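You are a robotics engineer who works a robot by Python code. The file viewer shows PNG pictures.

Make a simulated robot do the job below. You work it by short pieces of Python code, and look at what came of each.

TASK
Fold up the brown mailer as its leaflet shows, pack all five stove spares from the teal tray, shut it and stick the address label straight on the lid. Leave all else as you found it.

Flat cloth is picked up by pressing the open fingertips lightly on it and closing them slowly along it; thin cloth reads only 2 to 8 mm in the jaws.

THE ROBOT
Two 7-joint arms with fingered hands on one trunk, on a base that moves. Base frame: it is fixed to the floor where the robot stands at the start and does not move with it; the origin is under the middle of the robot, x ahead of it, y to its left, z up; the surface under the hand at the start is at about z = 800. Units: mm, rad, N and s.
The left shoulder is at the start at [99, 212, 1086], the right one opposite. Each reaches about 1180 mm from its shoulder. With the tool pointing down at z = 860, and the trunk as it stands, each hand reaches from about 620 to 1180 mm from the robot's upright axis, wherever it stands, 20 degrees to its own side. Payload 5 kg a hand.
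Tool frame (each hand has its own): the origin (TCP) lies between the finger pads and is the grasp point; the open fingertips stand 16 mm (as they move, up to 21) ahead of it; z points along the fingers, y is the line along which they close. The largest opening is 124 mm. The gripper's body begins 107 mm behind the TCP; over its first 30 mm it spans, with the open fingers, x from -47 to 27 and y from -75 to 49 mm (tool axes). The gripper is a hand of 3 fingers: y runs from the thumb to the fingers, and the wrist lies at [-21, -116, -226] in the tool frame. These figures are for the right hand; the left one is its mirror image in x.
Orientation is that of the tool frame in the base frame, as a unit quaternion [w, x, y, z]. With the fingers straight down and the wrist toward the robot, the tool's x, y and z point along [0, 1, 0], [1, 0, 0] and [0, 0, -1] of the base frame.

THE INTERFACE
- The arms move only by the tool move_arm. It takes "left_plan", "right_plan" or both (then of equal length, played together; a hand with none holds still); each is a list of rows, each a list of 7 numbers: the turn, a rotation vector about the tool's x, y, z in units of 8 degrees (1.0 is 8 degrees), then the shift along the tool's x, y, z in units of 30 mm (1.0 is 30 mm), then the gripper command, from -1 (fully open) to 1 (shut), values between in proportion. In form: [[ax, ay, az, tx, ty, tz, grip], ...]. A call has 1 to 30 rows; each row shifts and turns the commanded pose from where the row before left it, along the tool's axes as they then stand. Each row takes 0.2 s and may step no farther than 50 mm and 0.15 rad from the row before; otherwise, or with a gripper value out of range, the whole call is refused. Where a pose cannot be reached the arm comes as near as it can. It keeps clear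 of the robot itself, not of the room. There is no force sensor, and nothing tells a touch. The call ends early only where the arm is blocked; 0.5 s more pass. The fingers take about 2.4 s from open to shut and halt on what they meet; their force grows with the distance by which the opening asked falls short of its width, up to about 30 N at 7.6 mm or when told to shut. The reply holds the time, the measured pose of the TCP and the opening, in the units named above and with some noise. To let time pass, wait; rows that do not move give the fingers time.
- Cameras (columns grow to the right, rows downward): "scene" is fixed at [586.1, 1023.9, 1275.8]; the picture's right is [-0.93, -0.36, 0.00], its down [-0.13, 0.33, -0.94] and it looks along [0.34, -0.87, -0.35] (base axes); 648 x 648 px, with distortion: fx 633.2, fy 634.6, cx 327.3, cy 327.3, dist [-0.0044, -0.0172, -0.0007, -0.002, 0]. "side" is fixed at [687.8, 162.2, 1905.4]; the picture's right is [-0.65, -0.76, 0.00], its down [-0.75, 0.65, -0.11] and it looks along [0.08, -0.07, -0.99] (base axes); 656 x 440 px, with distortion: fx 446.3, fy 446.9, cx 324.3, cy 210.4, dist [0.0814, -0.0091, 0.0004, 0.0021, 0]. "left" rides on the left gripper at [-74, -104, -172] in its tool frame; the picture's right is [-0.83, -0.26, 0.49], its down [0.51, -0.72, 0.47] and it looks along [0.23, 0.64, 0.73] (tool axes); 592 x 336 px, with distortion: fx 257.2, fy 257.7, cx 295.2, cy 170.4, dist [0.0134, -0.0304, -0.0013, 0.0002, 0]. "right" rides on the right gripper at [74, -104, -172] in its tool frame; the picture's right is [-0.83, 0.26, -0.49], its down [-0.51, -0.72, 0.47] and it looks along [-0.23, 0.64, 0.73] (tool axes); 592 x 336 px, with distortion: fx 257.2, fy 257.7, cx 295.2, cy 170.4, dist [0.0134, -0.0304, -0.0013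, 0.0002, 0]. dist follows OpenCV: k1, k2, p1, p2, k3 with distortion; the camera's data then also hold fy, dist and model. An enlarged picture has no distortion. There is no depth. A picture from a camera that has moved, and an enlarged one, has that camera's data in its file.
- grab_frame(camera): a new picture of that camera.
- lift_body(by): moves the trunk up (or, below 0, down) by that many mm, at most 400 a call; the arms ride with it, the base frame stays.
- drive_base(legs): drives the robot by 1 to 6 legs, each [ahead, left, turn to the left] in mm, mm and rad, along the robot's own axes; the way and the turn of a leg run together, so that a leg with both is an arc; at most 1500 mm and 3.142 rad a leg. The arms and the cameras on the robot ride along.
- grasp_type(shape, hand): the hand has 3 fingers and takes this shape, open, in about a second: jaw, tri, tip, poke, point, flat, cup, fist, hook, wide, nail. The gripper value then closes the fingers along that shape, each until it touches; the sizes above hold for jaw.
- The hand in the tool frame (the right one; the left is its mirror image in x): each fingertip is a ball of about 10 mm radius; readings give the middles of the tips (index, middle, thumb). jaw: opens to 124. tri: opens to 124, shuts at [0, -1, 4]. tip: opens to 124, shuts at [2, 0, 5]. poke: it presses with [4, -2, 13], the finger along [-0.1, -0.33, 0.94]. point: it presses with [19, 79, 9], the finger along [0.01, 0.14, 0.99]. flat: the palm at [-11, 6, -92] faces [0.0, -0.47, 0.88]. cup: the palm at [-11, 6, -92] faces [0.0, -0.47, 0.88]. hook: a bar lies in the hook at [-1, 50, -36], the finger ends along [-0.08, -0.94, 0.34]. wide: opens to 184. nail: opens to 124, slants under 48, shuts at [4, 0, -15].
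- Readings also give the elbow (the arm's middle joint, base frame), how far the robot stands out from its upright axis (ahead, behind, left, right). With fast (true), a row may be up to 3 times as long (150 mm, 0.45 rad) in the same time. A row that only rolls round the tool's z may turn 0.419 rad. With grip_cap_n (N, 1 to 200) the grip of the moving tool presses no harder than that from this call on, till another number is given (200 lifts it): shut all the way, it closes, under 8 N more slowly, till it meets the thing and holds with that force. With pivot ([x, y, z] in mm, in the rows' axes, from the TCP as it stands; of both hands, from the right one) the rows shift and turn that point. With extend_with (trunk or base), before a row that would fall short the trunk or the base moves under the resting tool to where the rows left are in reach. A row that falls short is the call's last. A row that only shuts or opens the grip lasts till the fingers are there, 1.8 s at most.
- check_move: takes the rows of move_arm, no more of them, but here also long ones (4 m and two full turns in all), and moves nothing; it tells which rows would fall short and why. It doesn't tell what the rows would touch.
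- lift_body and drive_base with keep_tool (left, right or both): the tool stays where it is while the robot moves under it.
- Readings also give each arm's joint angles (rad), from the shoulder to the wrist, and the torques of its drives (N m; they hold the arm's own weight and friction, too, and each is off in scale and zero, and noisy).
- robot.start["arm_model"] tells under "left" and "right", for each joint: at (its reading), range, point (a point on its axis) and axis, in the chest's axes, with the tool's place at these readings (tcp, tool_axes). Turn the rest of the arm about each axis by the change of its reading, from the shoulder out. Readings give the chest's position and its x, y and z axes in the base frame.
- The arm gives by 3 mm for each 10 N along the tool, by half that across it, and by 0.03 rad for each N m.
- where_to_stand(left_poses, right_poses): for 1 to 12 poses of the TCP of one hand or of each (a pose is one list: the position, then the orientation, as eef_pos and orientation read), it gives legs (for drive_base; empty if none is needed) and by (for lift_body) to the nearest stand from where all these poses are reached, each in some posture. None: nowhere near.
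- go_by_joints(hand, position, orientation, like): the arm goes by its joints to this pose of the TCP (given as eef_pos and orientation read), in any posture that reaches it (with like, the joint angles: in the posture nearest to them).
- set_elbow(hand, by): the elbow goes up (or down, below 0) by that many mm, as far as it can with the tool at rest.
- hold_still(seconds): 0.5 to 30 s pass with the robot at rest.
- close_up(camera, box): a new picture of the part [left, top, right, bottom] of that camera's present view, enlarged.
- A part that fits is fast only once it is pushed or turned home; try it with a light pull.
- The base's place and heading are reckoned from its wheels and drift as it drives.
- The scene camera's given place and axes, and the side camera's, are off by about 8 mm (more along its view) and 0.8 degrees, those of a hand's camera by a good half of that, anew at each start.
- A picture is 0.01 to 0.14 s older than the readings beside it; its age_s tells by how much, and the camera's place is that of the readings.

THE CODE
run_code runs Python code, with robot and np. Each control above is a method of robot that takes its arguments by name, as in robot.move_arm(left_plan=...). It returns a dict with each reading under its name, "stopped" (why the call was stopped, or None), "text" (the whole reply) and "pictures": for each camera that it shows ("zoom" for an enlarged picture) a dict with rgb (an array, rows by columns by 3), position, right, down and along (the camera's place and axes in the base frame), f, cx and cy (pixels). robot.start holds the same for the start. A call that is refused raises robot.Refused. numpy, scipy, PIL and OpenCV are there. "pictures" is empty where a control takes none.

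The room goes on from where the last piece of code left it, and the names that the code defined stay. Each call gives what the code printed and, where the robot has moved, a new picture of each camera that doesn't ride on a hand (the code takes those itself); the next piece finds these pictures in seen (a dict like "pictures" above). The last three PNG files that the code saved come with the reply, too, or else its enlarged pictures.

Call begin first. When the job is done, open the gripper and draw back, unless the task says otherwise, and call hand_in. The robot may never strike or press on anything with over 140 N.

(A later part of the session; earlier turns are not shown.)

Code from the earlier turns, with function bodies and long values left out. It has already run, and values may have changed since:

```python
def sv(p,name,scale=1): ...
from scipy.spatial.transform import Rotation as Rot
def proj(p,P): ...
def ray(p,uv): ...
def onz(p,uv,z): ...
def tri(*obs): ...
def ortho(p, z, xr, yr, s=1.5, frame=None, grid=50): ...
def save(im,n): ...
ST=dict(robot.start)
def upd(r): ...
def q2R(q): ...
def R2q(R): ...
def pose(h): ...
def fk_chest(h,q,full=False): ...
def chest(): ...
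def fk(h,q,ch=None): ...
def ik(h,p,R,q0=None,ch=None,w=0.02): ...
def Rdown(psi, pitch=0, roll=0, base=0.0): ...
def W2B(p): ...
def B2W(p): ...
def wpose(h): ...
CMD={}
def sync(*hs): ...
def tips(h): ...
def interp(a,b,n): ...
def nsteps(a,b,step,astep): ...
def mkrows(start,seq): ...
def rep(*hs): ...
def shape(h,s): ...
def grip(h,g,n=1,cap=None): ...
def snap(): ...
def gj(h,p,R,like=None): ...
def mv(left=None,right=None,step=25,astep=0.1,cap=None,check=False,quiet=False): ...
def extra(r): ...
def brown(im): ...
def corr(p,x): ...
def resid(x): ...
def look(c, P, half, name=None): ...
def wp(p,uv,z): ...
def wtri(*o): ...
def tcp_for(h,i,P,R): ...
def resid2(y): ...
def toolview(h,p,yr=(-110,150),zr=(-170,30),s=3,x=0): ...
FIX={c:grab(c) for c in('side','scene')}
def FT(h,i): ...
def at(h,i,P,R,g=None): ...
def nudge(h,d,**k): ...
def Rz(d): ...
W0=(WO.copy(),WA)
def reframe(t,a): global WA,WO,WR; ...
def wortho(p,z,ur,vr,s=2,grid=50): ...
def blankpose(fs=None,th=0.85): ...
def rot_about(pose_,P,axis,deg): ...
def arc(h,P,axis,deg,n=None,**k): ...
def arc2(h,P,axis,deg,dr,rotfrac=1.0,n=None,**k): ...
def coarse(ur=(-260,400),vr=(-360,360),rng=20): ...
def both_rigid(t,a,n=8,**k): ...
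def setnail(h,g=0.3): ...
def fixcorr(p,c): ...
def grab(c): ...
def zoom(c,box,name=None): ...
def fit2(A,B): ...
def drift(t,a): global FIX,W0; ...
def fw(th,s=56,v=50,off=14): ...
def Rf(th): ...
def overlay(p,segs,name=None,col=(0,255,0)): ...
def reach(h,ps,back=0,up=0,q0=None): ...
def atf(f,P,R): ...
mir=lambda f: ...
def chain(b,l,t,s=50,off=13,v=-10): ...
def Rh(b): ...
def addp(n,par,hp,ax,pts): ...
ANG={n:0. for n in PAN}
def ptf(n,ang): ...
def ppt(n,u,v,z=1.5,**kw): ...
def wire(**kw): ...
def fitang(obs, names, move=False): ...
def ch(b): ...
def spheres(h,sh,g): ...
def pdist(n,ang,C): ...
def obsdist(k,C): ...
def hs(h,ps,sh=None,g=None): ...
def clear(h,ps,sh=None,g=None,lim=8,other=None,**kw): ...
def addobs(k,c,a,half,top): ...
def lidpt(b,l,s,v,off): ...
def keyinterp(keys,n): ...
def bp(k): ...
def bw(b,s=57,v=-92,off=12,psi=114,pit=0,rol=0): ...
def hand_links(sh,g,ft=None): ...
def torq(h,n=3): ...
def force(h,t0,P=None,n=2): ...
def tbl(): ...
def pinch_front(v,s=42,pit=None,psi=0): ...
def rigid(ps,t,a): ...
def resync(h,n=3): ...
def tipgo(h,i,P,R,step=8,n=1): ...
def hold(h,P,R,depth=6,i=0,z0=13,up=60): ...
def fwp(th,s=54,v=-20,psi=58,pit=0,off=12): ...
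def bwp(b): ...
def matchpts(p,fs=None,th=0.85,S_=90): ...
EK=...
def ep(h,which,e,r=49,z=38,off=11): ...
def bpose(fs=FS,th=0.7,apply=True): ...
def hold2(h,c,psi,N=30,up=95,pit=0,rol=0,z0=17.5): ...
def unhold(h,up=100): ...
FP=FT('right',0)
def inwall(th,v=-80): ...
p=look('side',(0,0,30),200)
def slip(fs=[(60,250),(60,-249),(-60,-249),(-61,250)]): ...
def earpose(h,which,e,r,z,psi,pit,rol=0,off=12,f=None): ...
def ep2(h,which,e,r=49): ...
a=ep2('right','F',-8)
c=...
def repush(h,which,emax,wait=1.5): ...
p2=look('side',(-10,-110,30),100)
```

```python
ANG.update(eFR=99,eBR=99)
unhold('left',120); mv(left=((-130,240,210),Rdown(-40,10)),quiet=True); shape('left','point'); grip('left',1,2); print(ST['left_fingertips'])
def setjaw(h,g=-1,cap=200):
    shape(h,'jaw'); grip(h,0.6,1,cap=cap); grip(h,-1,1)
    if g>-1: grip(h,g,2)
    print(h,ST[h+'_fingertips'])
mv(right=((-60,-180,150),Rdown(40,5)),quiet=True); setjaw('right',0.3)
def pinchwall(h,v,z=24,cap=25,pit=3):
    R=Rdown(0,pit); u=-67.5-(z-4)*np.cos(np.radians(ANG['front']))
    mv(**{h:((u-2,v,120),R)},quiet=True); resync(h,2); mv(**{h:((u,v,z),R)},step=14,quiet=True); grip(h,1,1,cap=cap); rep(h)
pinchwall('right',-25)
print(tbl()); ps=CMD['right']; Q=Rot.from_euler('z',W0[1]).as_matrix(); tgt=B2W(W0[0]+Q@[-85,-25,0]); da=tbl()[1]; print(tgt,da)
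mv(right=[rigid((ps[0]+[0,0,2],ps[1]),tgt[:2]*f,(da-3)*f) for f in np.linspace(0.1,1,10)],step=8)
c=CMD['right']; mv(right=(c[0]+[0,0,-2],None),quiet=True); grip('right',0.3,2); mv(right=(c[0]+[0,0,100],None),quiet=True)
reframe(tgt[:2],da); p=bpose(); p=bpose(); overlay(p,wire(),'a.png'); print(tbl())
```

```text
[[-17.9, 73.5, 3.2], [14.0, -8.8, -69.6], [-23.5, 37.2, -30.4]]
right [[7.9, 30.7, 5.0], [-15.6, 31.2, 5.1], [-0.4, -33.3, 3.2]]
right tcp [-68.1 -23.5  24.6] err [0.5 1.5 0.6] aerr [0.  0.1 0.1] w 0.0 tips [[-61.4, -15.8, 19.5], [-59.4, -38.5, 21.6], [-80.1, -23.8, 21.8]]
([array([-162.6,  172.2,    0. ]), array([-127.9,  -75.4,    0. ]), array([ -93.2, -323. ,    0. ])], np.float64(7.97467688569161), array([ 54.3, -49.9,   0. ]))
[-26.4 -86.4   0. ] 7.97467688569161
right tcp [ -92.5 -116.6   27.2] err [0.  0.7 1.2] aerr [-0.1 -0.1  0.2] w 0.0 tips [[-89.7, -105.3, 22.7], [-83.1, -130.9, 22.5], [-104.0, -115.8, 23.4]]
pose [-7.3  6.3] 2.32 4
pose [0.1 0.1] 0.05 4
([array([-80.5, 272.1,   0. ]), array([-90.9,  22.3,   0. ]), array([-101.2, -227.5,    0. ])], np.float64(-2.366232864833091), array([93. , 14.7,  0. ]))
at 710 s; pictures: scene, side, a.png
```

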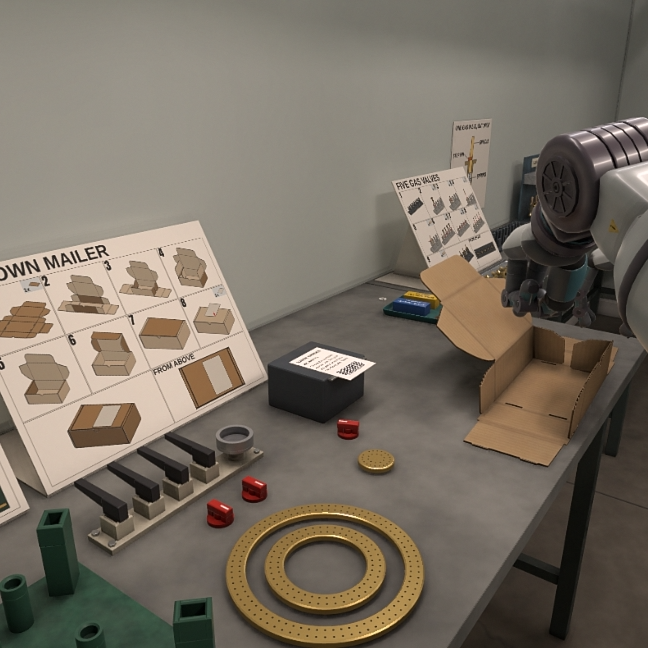

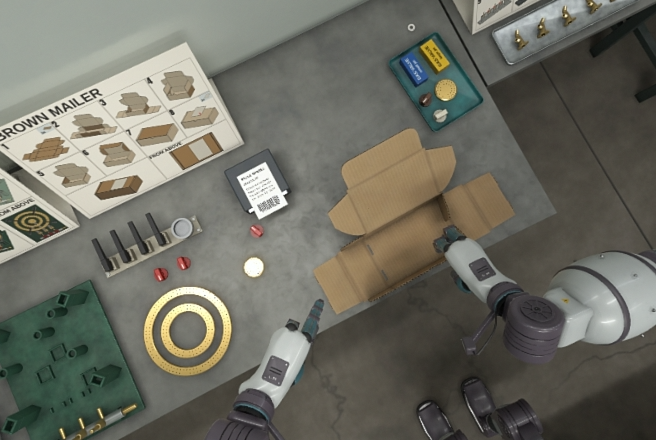

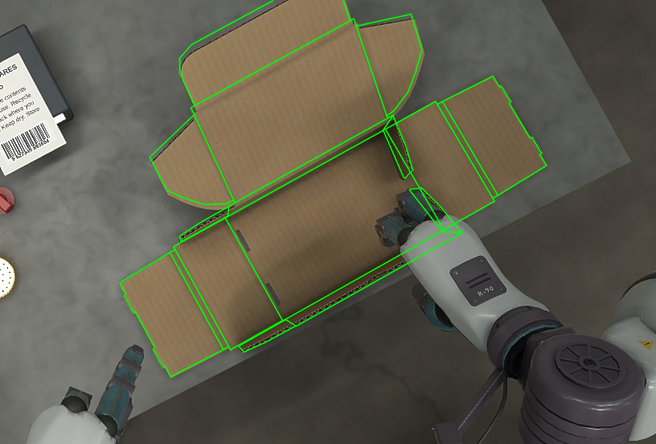

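```python
ANG.update(front=84,back=83); grip('right',-1,2,cap=200); print(ST['right_fingertips'])
hp=(np.array([-31,2,17.]),Rdown(88)); print(reach('right',[hp])[0],clear('right',hp,lim=5)); oth=hs('right',hp)
EK['B']=[(-12,96,8),(30,96,8),(60,88,3),(90,75,0),(110,70,0),(150,65,0)]
for e in(-14,0,30,60,90,110,135): ps=ep2('left','B',e); print(e,reach('left',[ps])[0],clear('left',ps,eBL=max(e,0),back=86,other=oth,lim=5))
a=ep2('left','B',-16); pre=[(a[0]+[-20,90,80],a[1]),(a[0]+[0,45,5],a[1])]; print(reach('left',pre)[0],[clear('left',x) for x in pre])
```

```text
[[8.7, 71.8, 3.0], [-14.9, 71.3, 4.9], [-0.1, -71.6, 2.8]]
['0.83'] I3-floor:0 M3-floor:0 T3-floor:0 M3-table:2 I3-table:4 T3-table:4
-14 ['0.57'] 
0 ['0.58'] I2-eBL:-2 I3-eBL:-2 I1-eBL:3
30 ['0.61'] I3-eBL:-2 I2-eBL:2
60 ['0.71'] I3-eBL:-2 I2-eBL:3
90 ['0.80'] I3-eBL:-2 I2-eBL:4
110 ['0.79'] I3-eBL:-1 I2-other:0 I3-other:1 I2-eBL:5
135 ['0.78'] T3-other:-2 I3-eBL:-1 I2-other:0 I1-other:1 I3-other:5
['0.49', '0.55'] ['', '']
at 715 s; pictures: scene, side
```

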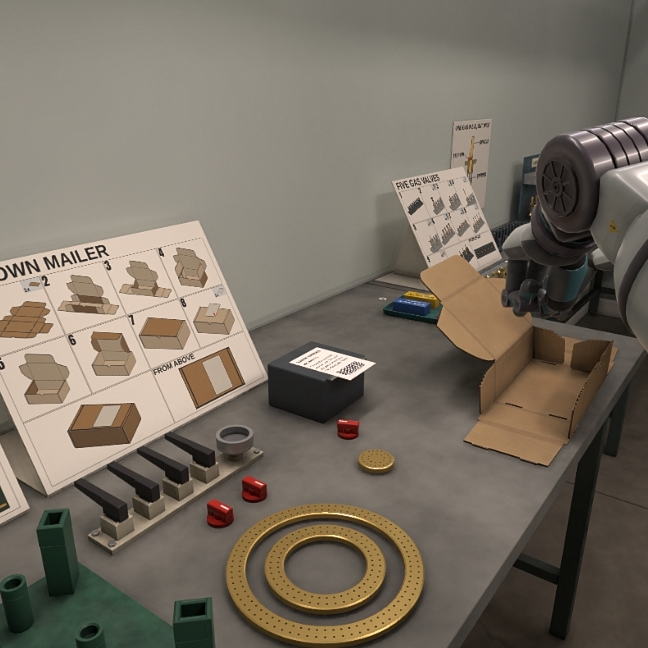

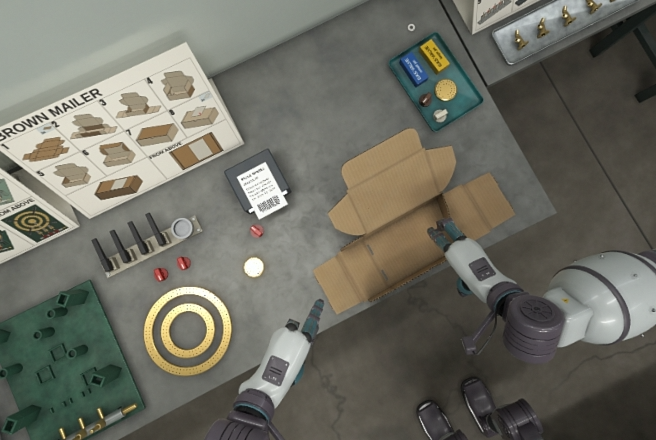

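```python
hold2('right',(-33,-4),88,N=26,up=100)
def foldear(h,which,e0,pre,emax=135,fs=None):
    s=1 if h=='left' else -1
    mv(**{h:pre},quiet=True); resync(h,2); mv(**{h:ep2(h,which,e0)},step=8,quiet=True)
    mv(**{h:[ep2(h,which,e) for e in range(e0+5,48,5)]},quiet=True)
    if slip()>3: return
    mv(**{h:[ep2(h,which,e) for e in np.arange(52,emax+1,5)]}); robot.hold_still(seconds=1.5); p1=look('side',(0,110*s,30),100)
    mv(**{h:[ep2(h,which,e) for e in range(emax-8,70,-8)]},quiet=True); c=CMD[h]; mv(**{h:[(c[0]+[0,40*s,0],None),(c[0]+[-20,70*s,70],None)]},quiet=True); p2=look('side',(0,110*s,30),100)
    n='e'+which+('L' if s>0 else 'R'); save(np.vstack([overlay(p1,wire(**{n:emax})),overlay(p2,wire(**{n:95}))]),'a.png')
foldear('left','B',-16,pre)
```

```text
right z 5.14981014079594 F [-1.6 -2.5 23.2] [[-37.7, 68.0, 15.1], [-13.4, 67.5, 13.0], [-33.6, -77.1, 12.8]] [[8.7, 71.8, 3.0], [-15.6, 71.9, 5.4], [0.6, -73.1, 0.8]]
slip [[0.0, -0.5]]
left tcp [ 12.7 158.9  36.8] err [0.4 0.6 1.3] aerr [0.  0.  0.2] w 0.0 tips [[25.7, 80.1, 36.3], [22.2, 172.5, 106.4], [6.3, 116.4, 69.5]]
at 746 s; pictures: scene, side, a.png
```

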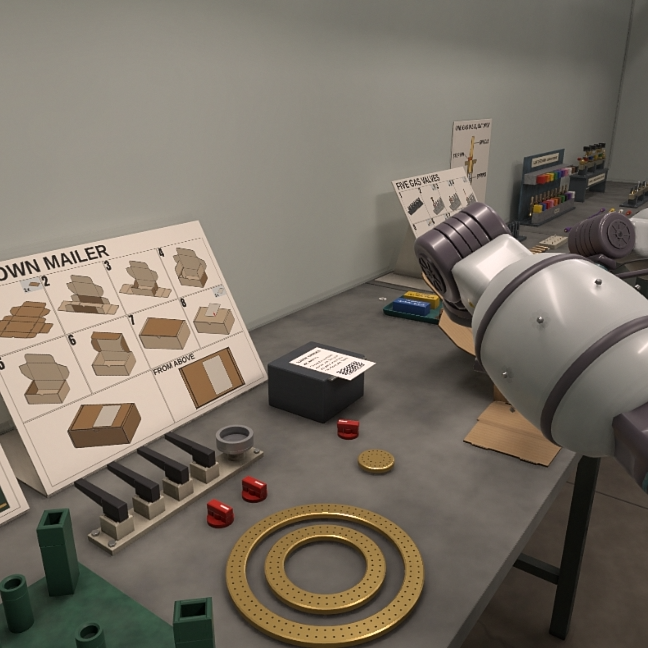

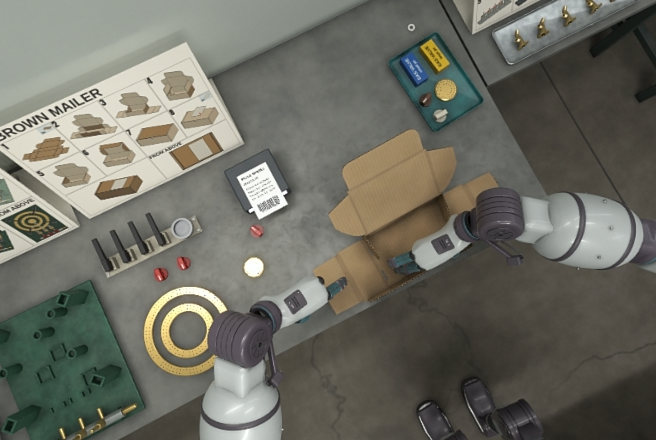

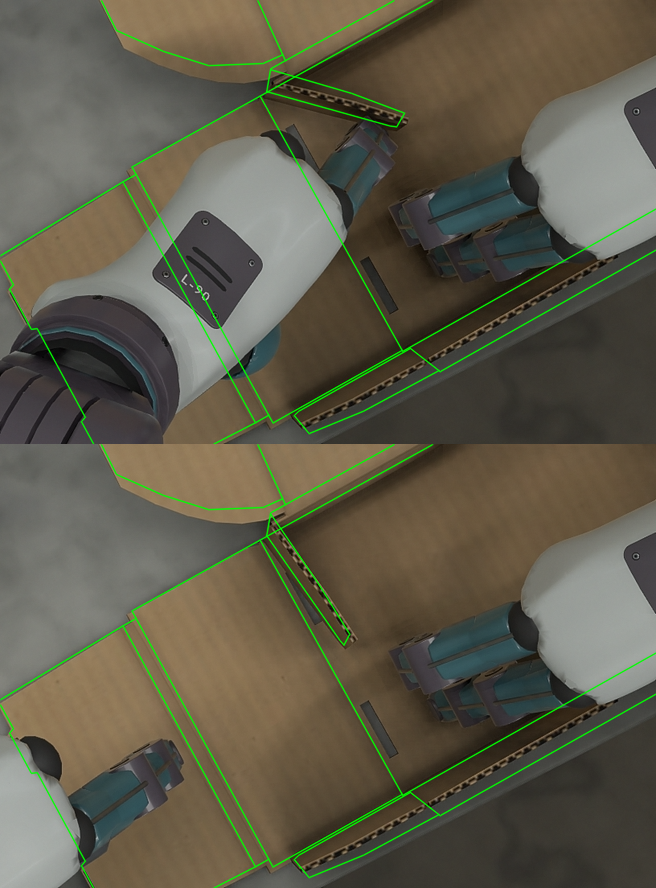

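```python
ANG.update(eBL=98,back=87,front=88)
unhold('right',15); hp=(np.array([28,-7,17.]),Rdown(90)); print(clear('right',hp,lim=5)); hold2('right',(28,-7),90,N=26,up=15)
FPL=FT('left',0)
def inwallL(th,v=85): return atf(FPL,ppt('front',-67.5-57,v,1.5+12,front=th),Rdown(-70,-5))
a=inwallL(98); print(clear('left',a,other=hs('right',CMD['right'])))
mv(left=[(a[0]+[0,30,50],a[1]),(a[0]+[0,0,30],a[1])],quiet=True); mv(left=a,step=10,quiet=True)
mv(left=[inwallL(t) for t in range(94,75,-4)],quiet=True); mv(left=[inwallL(t) for t in range(82,95,6)],quiet=True); c=CMD['left']; mv(left=[(c[0]+[0,0,40],None),(c[0]+[-50,70,45],None)],quiet=True)
EK['F']=[(-15,48,0),(30,55,3),(60,68,0),(90,85,0),(110,90,0),(150,95,0)]
a=ep2('left','F',-18); pre=[(a[0]+[-5,10,70],a[1]),(a[0]+[-4,3,4],a[1])]; print(reach('left',pre)[0],[clear('left',x,front=81) for x in pre])
for e in(0,30,60,90,135): ps=ep2('left','F',e); print(e,reach('left',[ps])[0],clear('left',ps,eFL=max(e,0),front=86,other=hs('right',CMD['right']),lim=5))
look('side',(0,60,30),130,'a.png')
```

```text
I3-floor:0 M3-floor:0 T3-floor:0 M3-table:2 I3-table:4 T3-table:4
right z 1.7443475880337658 F [ 0.8 -4.9 24.9] [[19.4, 63.2, 14.8], [42.7, 63.5, 13.2], [28.3, -82.3, 13.1]] [[8.7, 71.8, 3.0], [-14.6, 72.0, 5.1], [0.1, -73.7, 0.5]]
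I2-front:7
['0.28', '0.31'] ['', '']
0 ['0.38'] I3-eFL:1 I2-eFL:2 I3-table:5
30 ['0.48'] I3-eFL:1 I3-sL:2 I3-table:5
60 ['0.65'] I3-eFL:2
90 ['0.76'] I3-eFL:2
135 ['0.72'] I3-eFL:2
at 765 s; pictures: scene, side, a.png
```

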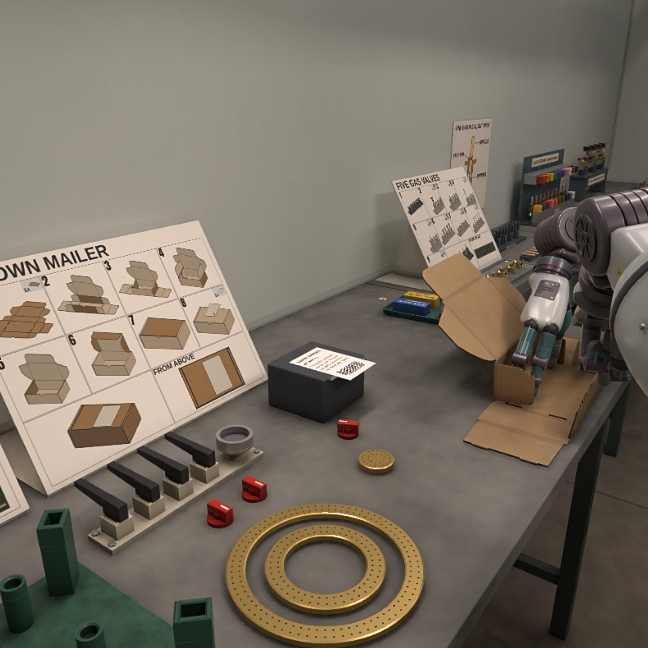

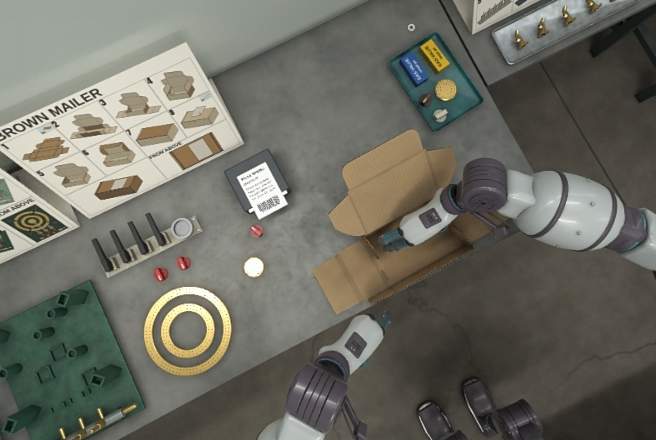

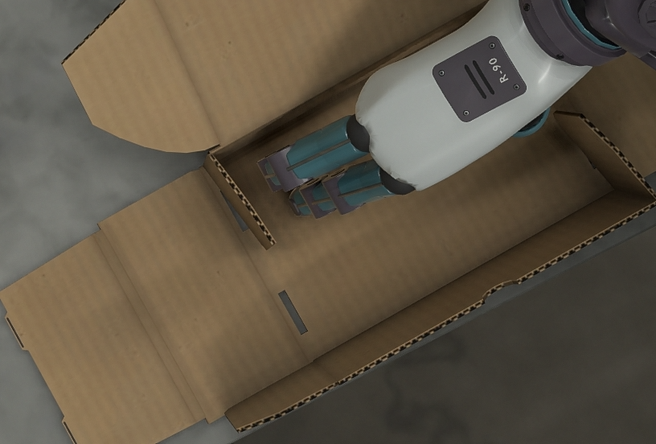

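```python
foldear('left','F',-18,pre,emax=137)
```

```text
slip [[-2.0, 20.0]]
at 775 s; pictures: scene, side, 756_zoom.png
```

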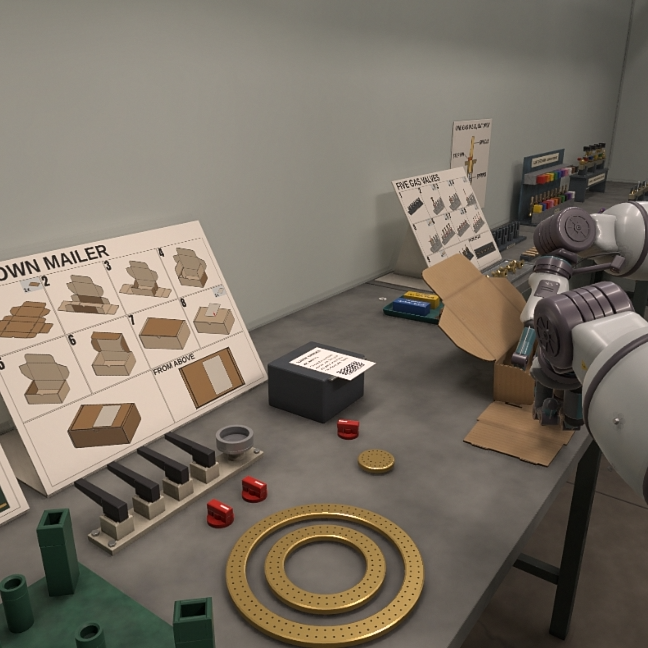

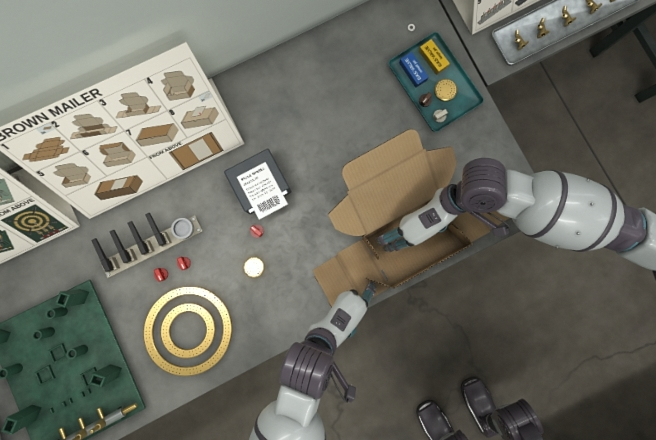

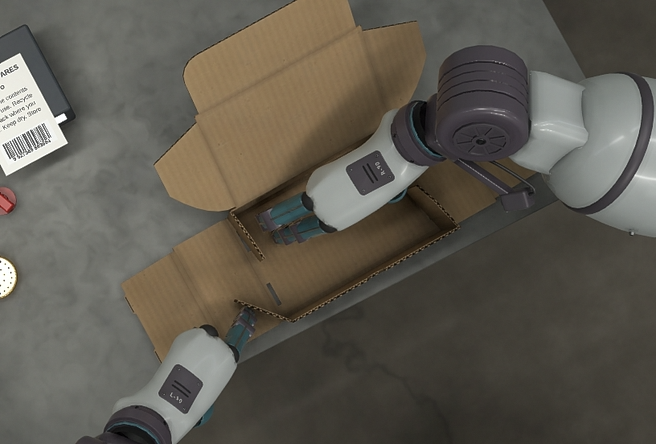

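```python
h='left';which='F';emax=137;s=1
mv(**{h:[ep2(h,which,e) for e in np.arange(52,emax+1,5)]}); robot.hold_still(seconds=1.5); p1=look('side',(0,110*s,30),100)
mv(**{h:[ep2(h,which,e) for e in range(emax-8,70,-8)]},quiet=True); c=CMD[h]; mv(**{h:[(c[0]+[0,40*s,0],None),(c[0]+[-20,90*s,80],None)]},quiet=True); p2=look('side',(0,0,30),160)
save(np.vstack([overlay(p1,wire(eFL=emax)),overlay(p2,wire(eFL=97))]),'a.png')
```

```text
left tcp [ -4.3 152.1  36.7] err [-0.5 -0.5  1.4] aerr [-0.1  0.1 -0.2] w 119.1 tips [[-27.7, 75.5, 36.1], [10.4, 160.1, 106.3], [-28.9, 116.9, 69.5]]
at 786 s; pictures: scene, side, a.png
```

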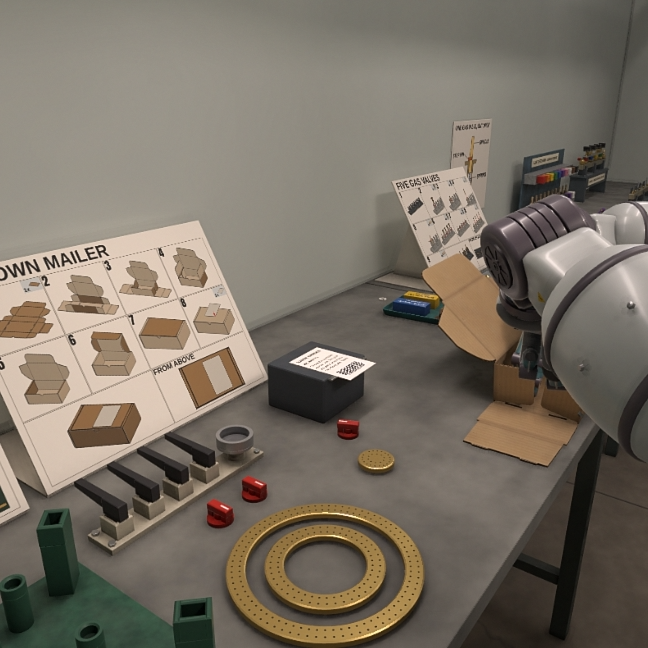

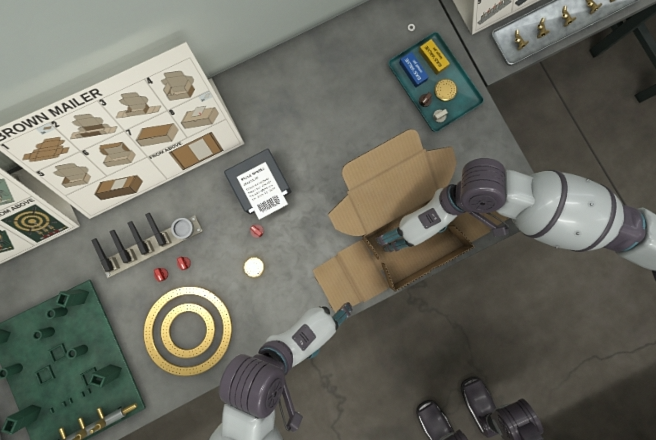

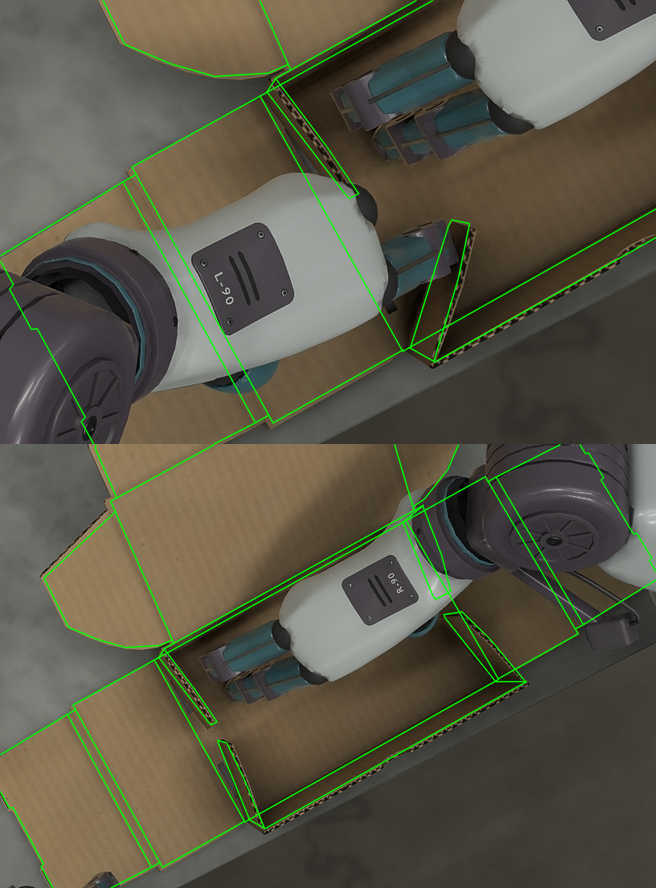

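```python
ANG.update(eFL=98,front=87)
unhold('right',110); mv(left=((-40,380,120),Rdown(-80,15)),quiet=True); shape('left','flat'); grip('left',-1,2); print(ST['left_fingertips'])
mv(right=((-60,-20,130),Rdown(0,3)),quiet=True); grip('right',0.3,2); p=bpose()
pinchwall('right',5,z=26)
c=CMD['right']; mv(right=[rot_about((c[0]+[0,0,12*f],c[1]),(67,0,0),(0,1,0),13*f)[0:1]+(Rdown(0,3-5*f),) for f in np.linspace(.1,1,10)],step=6)
look('scene',(0,140,40),130,'a.png'); look('left',(-20,200,30),120,'b.png')
```

```text
[[-15.9, 117.8, -29.3], [15.1, 131.2, -24.2], [-54.9, 67.7, -58.3]]
pose [0.7 0.3] -0.16 3
right tcp [-70.1   4.   26. ] err [-1.5 -1.   0. ] aerr [-0.  -0.2 -0.4] w 0.0 tips [[-62.5, 11.7, 21.7], [-62.1, -12.5, 21.8], [-79.6, 3.4, 22.0]]
right tcp [-55.8   4.   66.1] err [ 0.8 -1.  -1.4] aerr [ 0.2  0.1 -0.5] w 0.0 tips [[-49.8, 11.3, 61.9], [-47.6, -11.2, 60.9], [-65.6, 1.8, 63.4]]
at 808 s; pictures: scene, side, a.png, b.png
```

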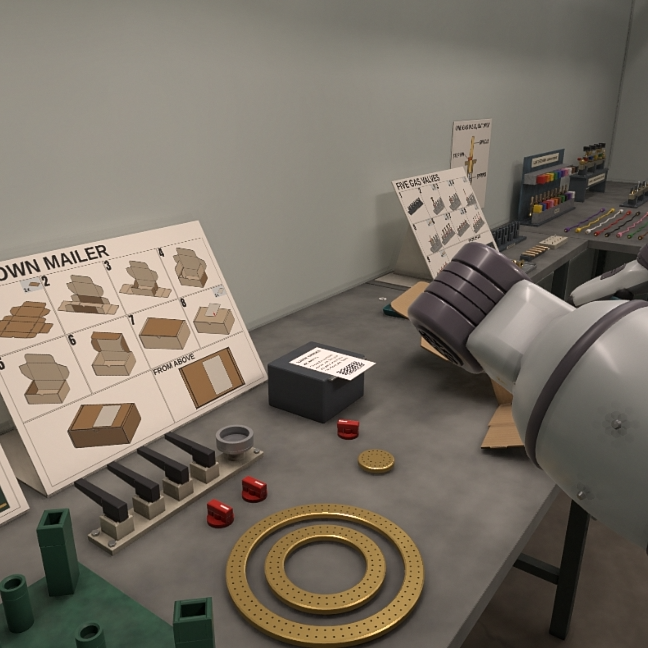

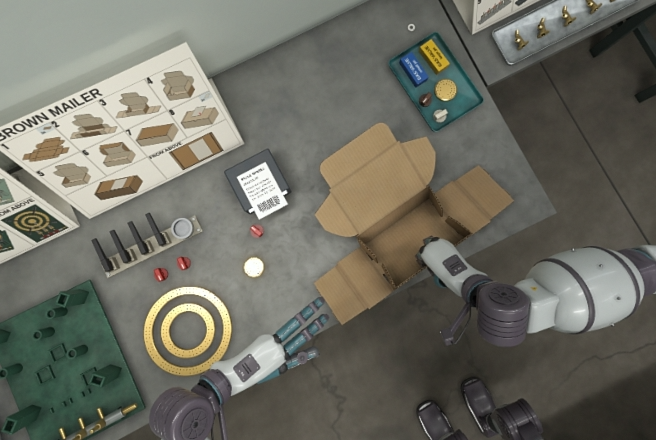

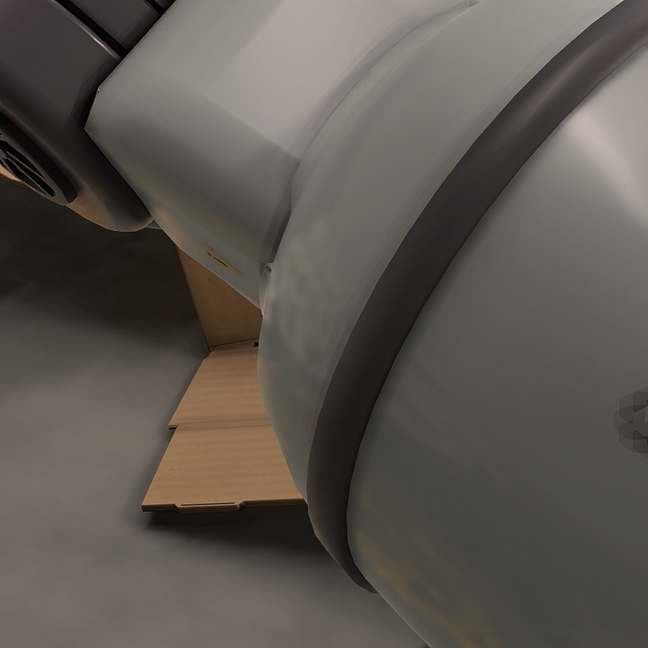

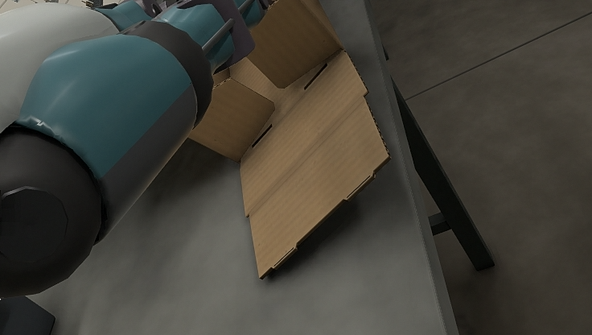

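```python
pl=look('left',(-20,200,30),120); psd=look('side',(0,200,20),110,'a.png'); psc=look('scene',(0,140,40),130)
print(wtri((pl,(262,277)),(psc,(143,507))))
P0=FIX['side']
c=wp(P0,(188,331),8); print('rings',c); addobs('rings',c,0,(100,100),18)
c=wp(P0,(70,375),10); print('green',c); addobs('green',c+[0,30,0],0,(150,150),110)
FML=FT('left',1)
def fl(P,psi,pit,rol=0): return atf(FML,P,Rdown(psi,pit,rol))
for pit,rol in((15,0),(20,0),(20,10),(20,-10)):
    ps=fl((-18,222,12),-72,pit,rol); print(pit,rol,reach('left',[ps])[0::2],ps[0]+ps[1]@FT('left',0),ps[0]+ps[1]@FT('left',2),clear('left',ps,sL=60,lim=15))
```

```text
(array([ 26.9, 261.3,   5.8]), [0.7, 0.7])
rings [ 74.9 579.2   8. ]
green [119.2 855.5  10. ]
15 0 (['0.78'], array([-523.5,  635.8,  127.6])) [-51.9 226.   13.5] [-103.3  267.2   28.6] M3-table:1 I3-table:3 I2-table:9 M2-table:10
20 0 (['0.81'], array([-534.8,  615.7,   93.9])) [-51.9 226.1  12.2] [-103.7  268.3   22.5] M3-table:1 I3-table:2 I2-table:6 M2-table:8 T3-table:11 T2-table:12 I1-table:15
20 10 (['0.72'], array([-560.7,  631.7,  105.6])) [-51.7 224.2   7.1] [-107.1  262.9   11.1] I3-table:-4 T3-table:0 I2-table:1 M3-table:1 T2-table:2 T1-table:7 M2-table:8 I1-table:10
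20 -10 (['0.73'], array([-505.7,  605.7,   94.7])) [-51.2 228.2  17.2] [-98.3 274.1  33. ] M3-table:1 I3-table:7 M2-table:8 I2-table:11
at 808 s; pictures: a.png
```

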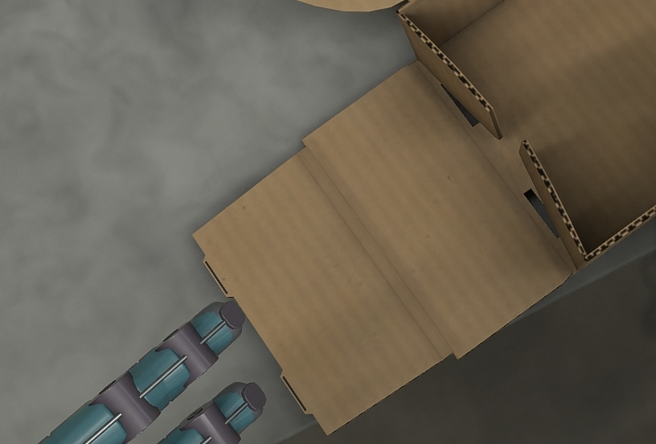

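```python
Cf,e=wtri((pl,(388,157)),(psd,(328,436))); Cb,e2=wtri((pl,(262,277)),(psd,(192,236))); print(Cf,e,Cb,e2)
```

```text
[-86.5 249.1  45. ] [0.9, 0.9] [ 27.2 262.5   5.7] [1.3, 1.3]
at 808 s; pictures: none, as the robot has not moved
```

```python
mv(left=[fl((-58,285,60),-78,21,-2),fl((-56,280,20),-78,21,-2)],quiet=True); resync('left',2)
mv(left=[fl((-56,275,12.5),-78,21,-2),fl((-48,220,12.5),-78,21,-2)],step=8)
c=CMD['right']; tg=(np.array([-68.6,5,26.]),Rdown(-5,3))
mv(right=tg,step=4); grip('right',0.3,2); mv(right=(tg[0]+[0,0,100],None),quiet=True)
shape('right','point'); grip('right',1,2,cap=200); print(ST['right_fingertips'])
p=bpose(fs=[(-35,102),(-35,-100.5),(60,-249),(-60,-249),(35,102),(35,-100.5)],th=0.5); overlay(p,wire(sL=10),'a.png'); look('left',(-20,200,30),120,'b.png')
```

```text
left tcp [-87.7 328.8 -57.6] err [-0.4  0.6 -1. ] aerr [ 0.3  0.  -0.1] w 118.9 tips [[-81.7, 228.2, 11.9], [-48.5, 220.2, 10.9], [-127.8, 276.5, 22.6]]
right tcp [-68.6   5.8  25.1] err [-0.   0.8 -0.9] aerr [ 0.2 -0.1 -0.2] w 0.0 tips [[-60.9, 14.3, 20.0], [-61.9, -9.9, 19.5], [-77.8, 7.3, 21.9]]
[[18.3, 76.9, 0.2], [-13.8, -8.3, -68.4], [22.5, 38.4, -32.8]]
pose: no fit 6
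at 821 s; pictures: scene, side, a.png, b.png
```

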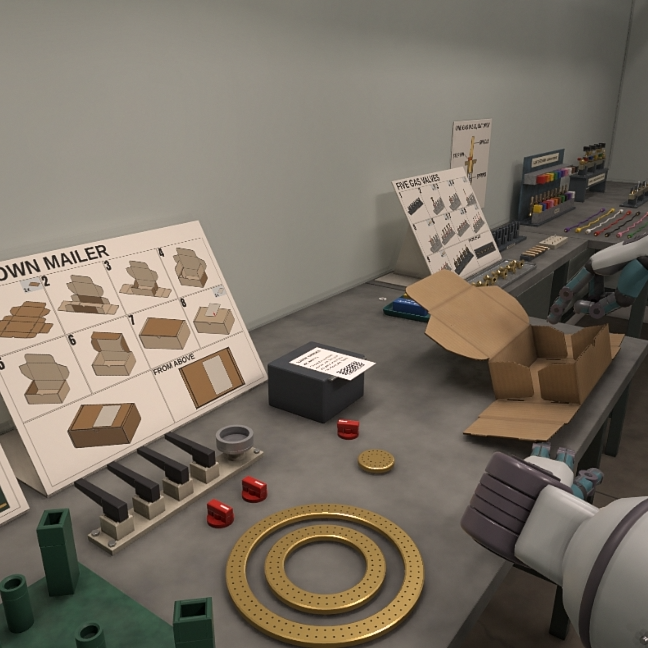

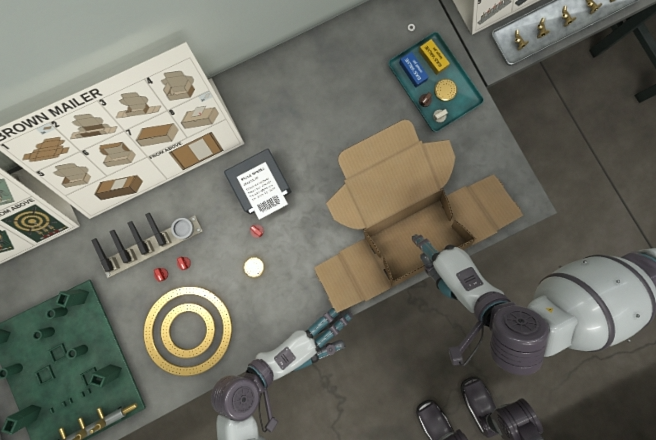

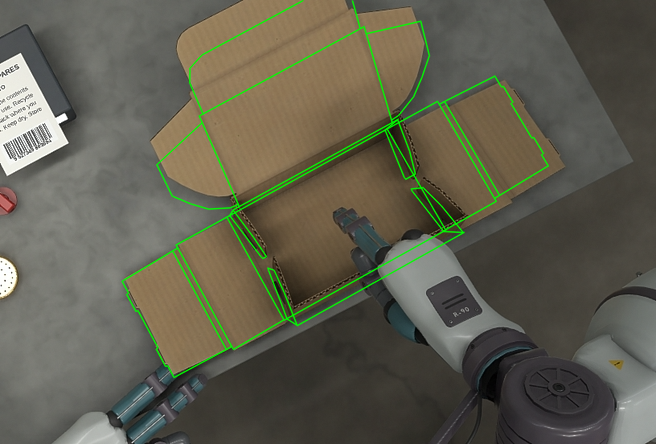

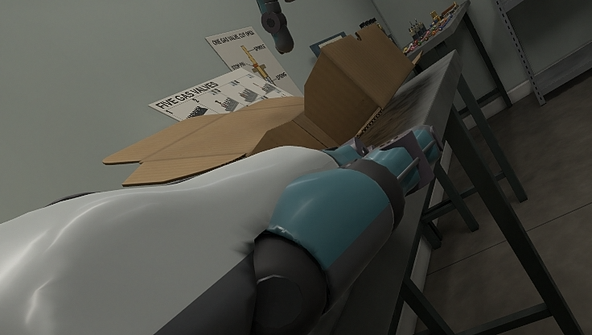

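```python
RH=Rdown(80,-15); FPR=FT('right',0)
hp=atf(FPR,(-3,-14,13),RH); print(reach('right',[hp])[0],clear('right',hp,lim=8))
mv(right=[atf(FPR,(0,-14,130),RH)],quiet=True); resync('right',2); mv(right=[atf(FPR,(0,-14,34),RH)],step=12,quiet=True); t0=torq('right',2)
mv(left=fl((-25,212,12.5),-80,21,-2),step=5)
mv(right=[atf(FPR,(-2,-14,10),RH)],step=4); print(force('right',t0,tips('right')[0]))
p=look('side',(0,0,0),260); overlay(p,wire(sL=12),'a.png'); look('scene',(0,140,40),130,'b.png')
```

```text
['0.74'] I3-floor:-2 I3-table:1 T2-eFR:8
left tcp [-58.1 321.1 -56.9] err [ 2.4 -0.4 -0.3] aerr [0.1 0.1 0. ] w 118.9 tips [[-55.3, 220.6, 13.1], [-22.3, 211.8, 12.0], [-99.8, 270.5, 23.6]]
right tcp [  1.2 -88.2  31.9] err [-2.   2.   1.8] aerr [ 0.6 -0.2 -0.1] w 0.0 tips [[-3.6, -11.3, 13.3], [16.3, -81.8, 100.2], [-13.5, -41.1, 54.6]]
[-0.5 -0.4  6.3]
at 831 s; pictures: scene, side, a.png, b.png
```

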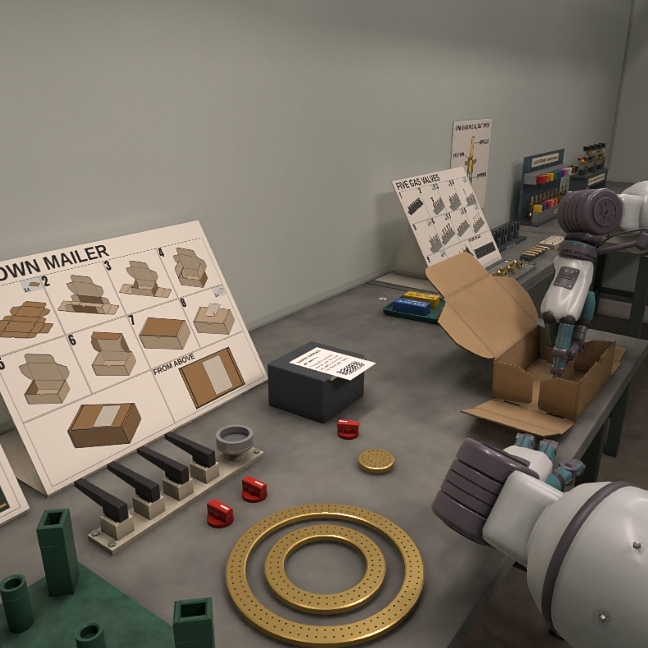

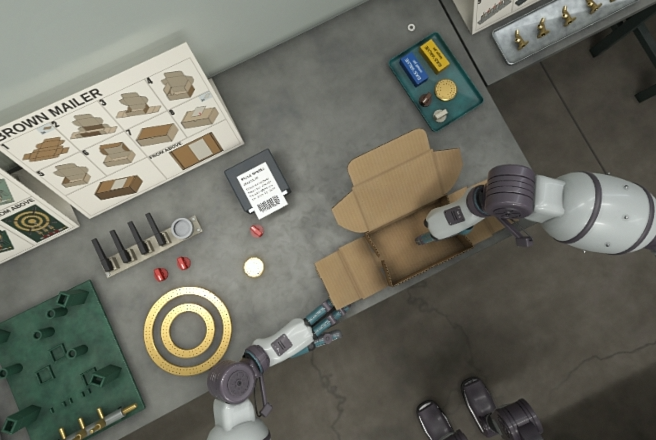

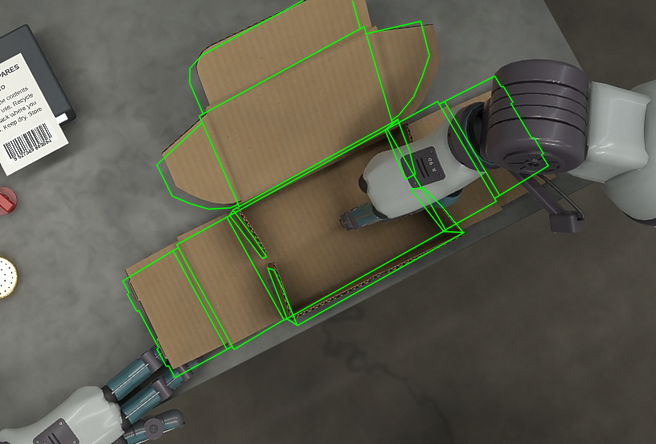

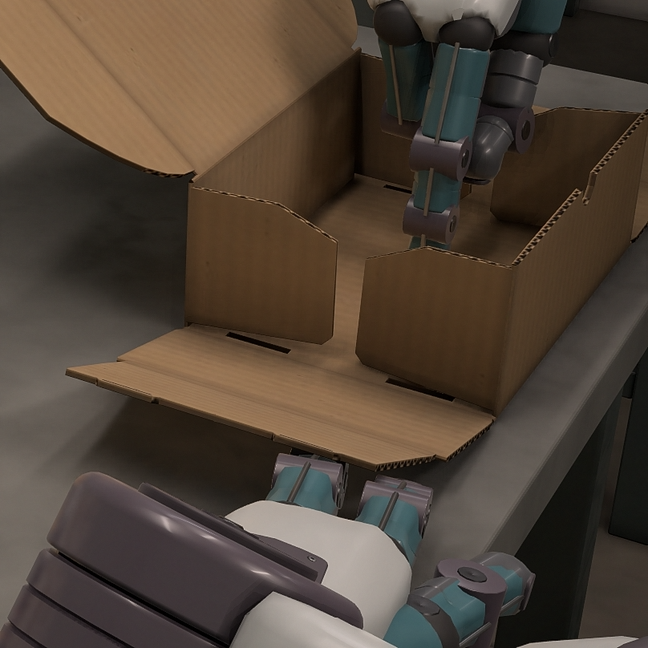

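```python
nudge('right',[0,0,-8],step=2); print(force('right',t0,tips('right')[0]),ST['right_fingertips'][0])
psd=look('side',(0,50,30),150,'a.png'); psc=look('scene',(0,140,40),130,'b.png')
```

```text
right tcp [  2.4 -89.7  28.8] err [-0.7  0.6  6.7] aerr [ 2.  -0.4 -0.2] w 119.3 tips [[-3.4, -12.4, 11.4], [17.3, -84.9, 97.3], [-12.3, -43.1, 52.6]]
[-0.5 -3.6 16.2] [19.4, 77.0, 0.1]
at 833 s; pictures: scene, side, a.png, b.png
```

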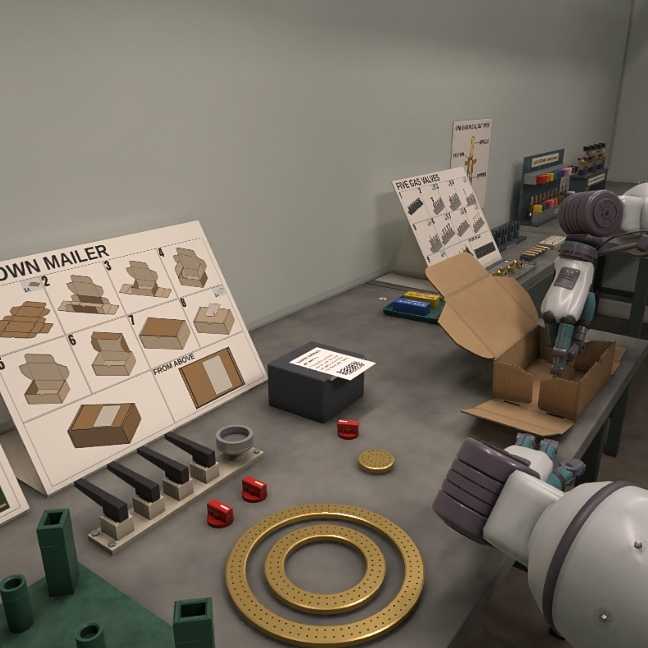

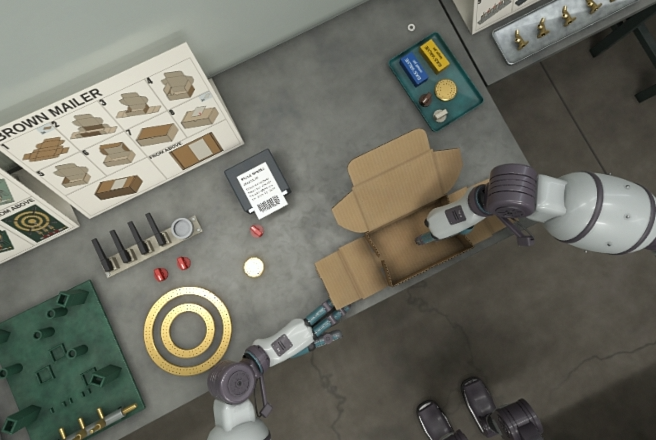

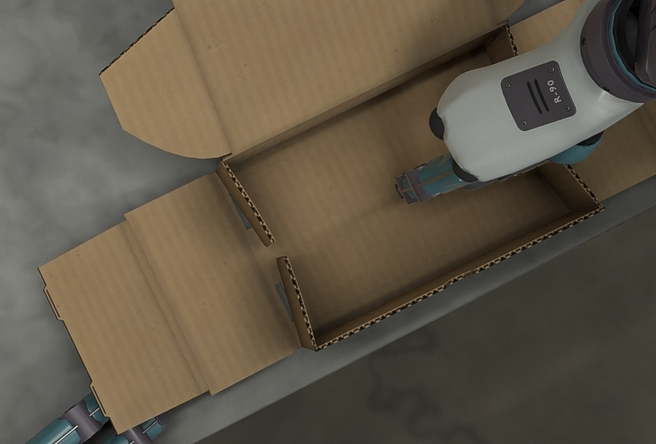

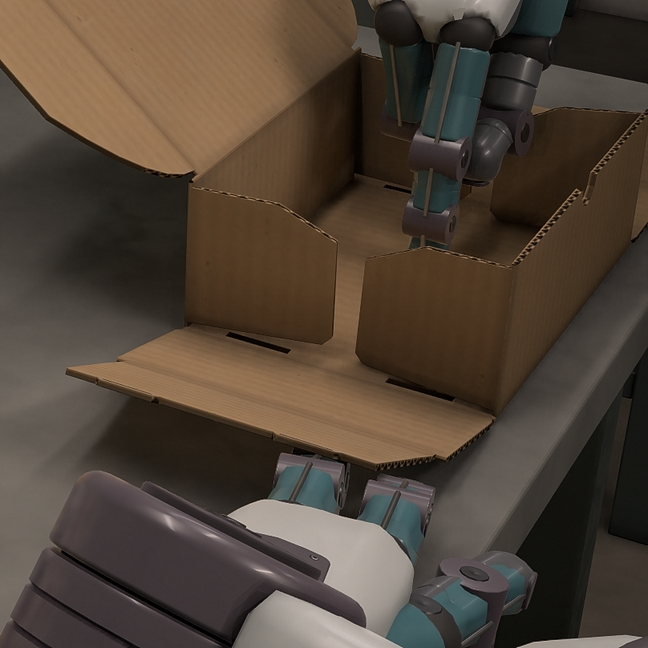

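```python
ANG.update(sL=12,pL=2,iL=2)
x=fitang([(psd,(316,350),'front',-135.5,104),(psd,(605,208),'front',-135.5,-104),(psd,(223,160),'back',134.5,104),(psd,(508,24),'back',134.5,-104),(psd,(124,214),'sL',67,176),(psd,(211,396),'sL',-67,176),(psd,(38,268),'iL',60.5,250.5),(psd,(118,433),'iL',-60.5,250.5),
 (psc,(512,266),'front',-135.5,104),(psc,(495,417),'floor',-67.5,106),(psc,(118,360),'sL',67,176),(psc,(445,459),'sL',-67,176),(psc,(66,370),'iL',60.5,250.5),(psc,(374,468),'iL',-60.5,250.5),(psc,(259,342),'floor',35,101.7),(psc,(420,388),'floor',-35,101.7),(psd,(99,76),'wL',236,157),(psc,(46,119),'wL',191,157)],['front','back','sL','iL','lid'],move=True)
reframe(x[-3:-1],x[-1]); overlay(psd,wire(),'a.png'); rep()
def sidept(sg,a,phi,r,u,off=12):
    k='L' if sg>0 else 'R'; return ppt('i'+k,u,sg*(183+r),1.5-off,**{'s'+k:a,'p'+k:phi/2,'i'+k:phi/2})
def flp(h,a,phi,r,u,pit,off=12):
    sg=1 if h=='left' else -1; return atf(FT(h,1),sidept(sg,a,phi,r,u,off),Rdown(-sg*84,pit,-sg*3))
keys=[(14,4,32,-15,21),(30,10,40,0,21),(60,20,44,10,20),(90,25,46,12,15),(90,60,46,12,8),(90,90,46,12,2),(90,112,46,12,-4)]
for k in keys: ps=flp('left',*k); print(k,ps[0]+ps[1]@FML,reach('left',[ps])[0],clear('left',ps,sL=k[0],pL=k[1]/2,iL=k[1]/2,other=hs('right',CMD['right']),lim=4))
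```

```text
{'front': np.float64(92.5), 'back': np.float64(86.5), 'sL': np.float64(10.7), 'iL': np.float64(9.2), 'lid': np.float64(-47.9)} [-2.5 -2.4 -3. ] res 3.6
left tcp [-74.9 320.  -55.2] err [ 0.3 -0.4  1.4] aerr [ 0.  -0.2  0.1] w 118.9 tips [[-67.0, 219.9, 14.9], [-33.5, 212.8, 14.0], [-114.2, 267.3, 25.2]]
right tcp [  9.6 -86.5  28.9] err [-0.6  0.9  6.8] aerr [ 2.1 -0.2 -0.1] w 119.3 tips [[-0.5, -9.7, 11.6], [24.2, -81.1, 97.4], [-7.6, -40.8, 52.8]]
(14, 4, 32, -15, 21) [-15.2 214.6  18.5] ['0.60'] M2-iL:-4 M3-iL:1 I2-iL:2
(30, 10, 40, 0, 21) [ -0.2 210.7  56.3] ['0.59'] M3-iL:2
(60, 20, 44, 10, 20) [  9.8 163.4 108.6] ['0.62'] M3-iL:2
(90, 25, 46, 12, 15) [ 11.8  97.2 123.6] ['0.69'] M3-iL:1
(90, 60, 46, 12, 8) [ 11.8  69.9 109.4] ['0.71'] M3-iL:0
(90, 90, 46, 12, 2) [11.8 56.3 86.9] ['0.72'] M3-iL:0
(90, 112, 46, 12, -4) [11.8 54.3 67.7] ['0.71'] M3-iL:-1 I3-iL:3
at 833 s; pictures: a.png
```

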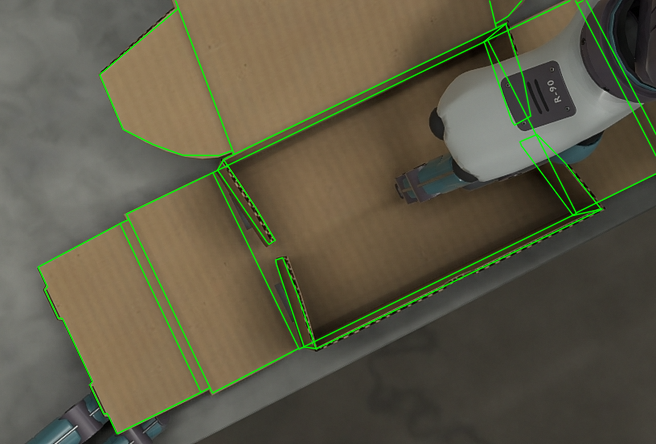

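```python
def kpath(h,keys,n=6):
    K=np.array(keys,float); out=[]
    for a,b in zip(K[:-1],K[1:]):
        m=max(1,int((abs(b[0]-a[0])+0.5*abs(b[1]-a[1]))/n)); out+=[flp(h,*(a+(b-a)*(i+1)/m)) for i in range(m)]
    return out
mv(left=[flp('left',*keys[0])]+kpath('left',keys[:4],4))
pl=look('left',(0,105,70),100); psd=look('side',(0,80,60),130); psc=look('scene',(0,100,70),110)
save(np.vstack([overlay(psd,wire(sL=90,pL=12,iL=12))[:,:592],overlay(pl,wire(sL=90,pL=12,iL=12))]),'a.png'); sv(psc,'b.png')
```

```text
left tcp [-17.4 216.6  67.5] err [-0.3  1.1  0.5] aerr [-0.3 -0.2 -0.1] w 118.9 tips [[-21.0, 110.0, 127.5], [11.0, 97.3, 124.7], [-61.2, 161.8, 144.1]]
at 839 s; pictures: scene, side, a.png, b.png
```

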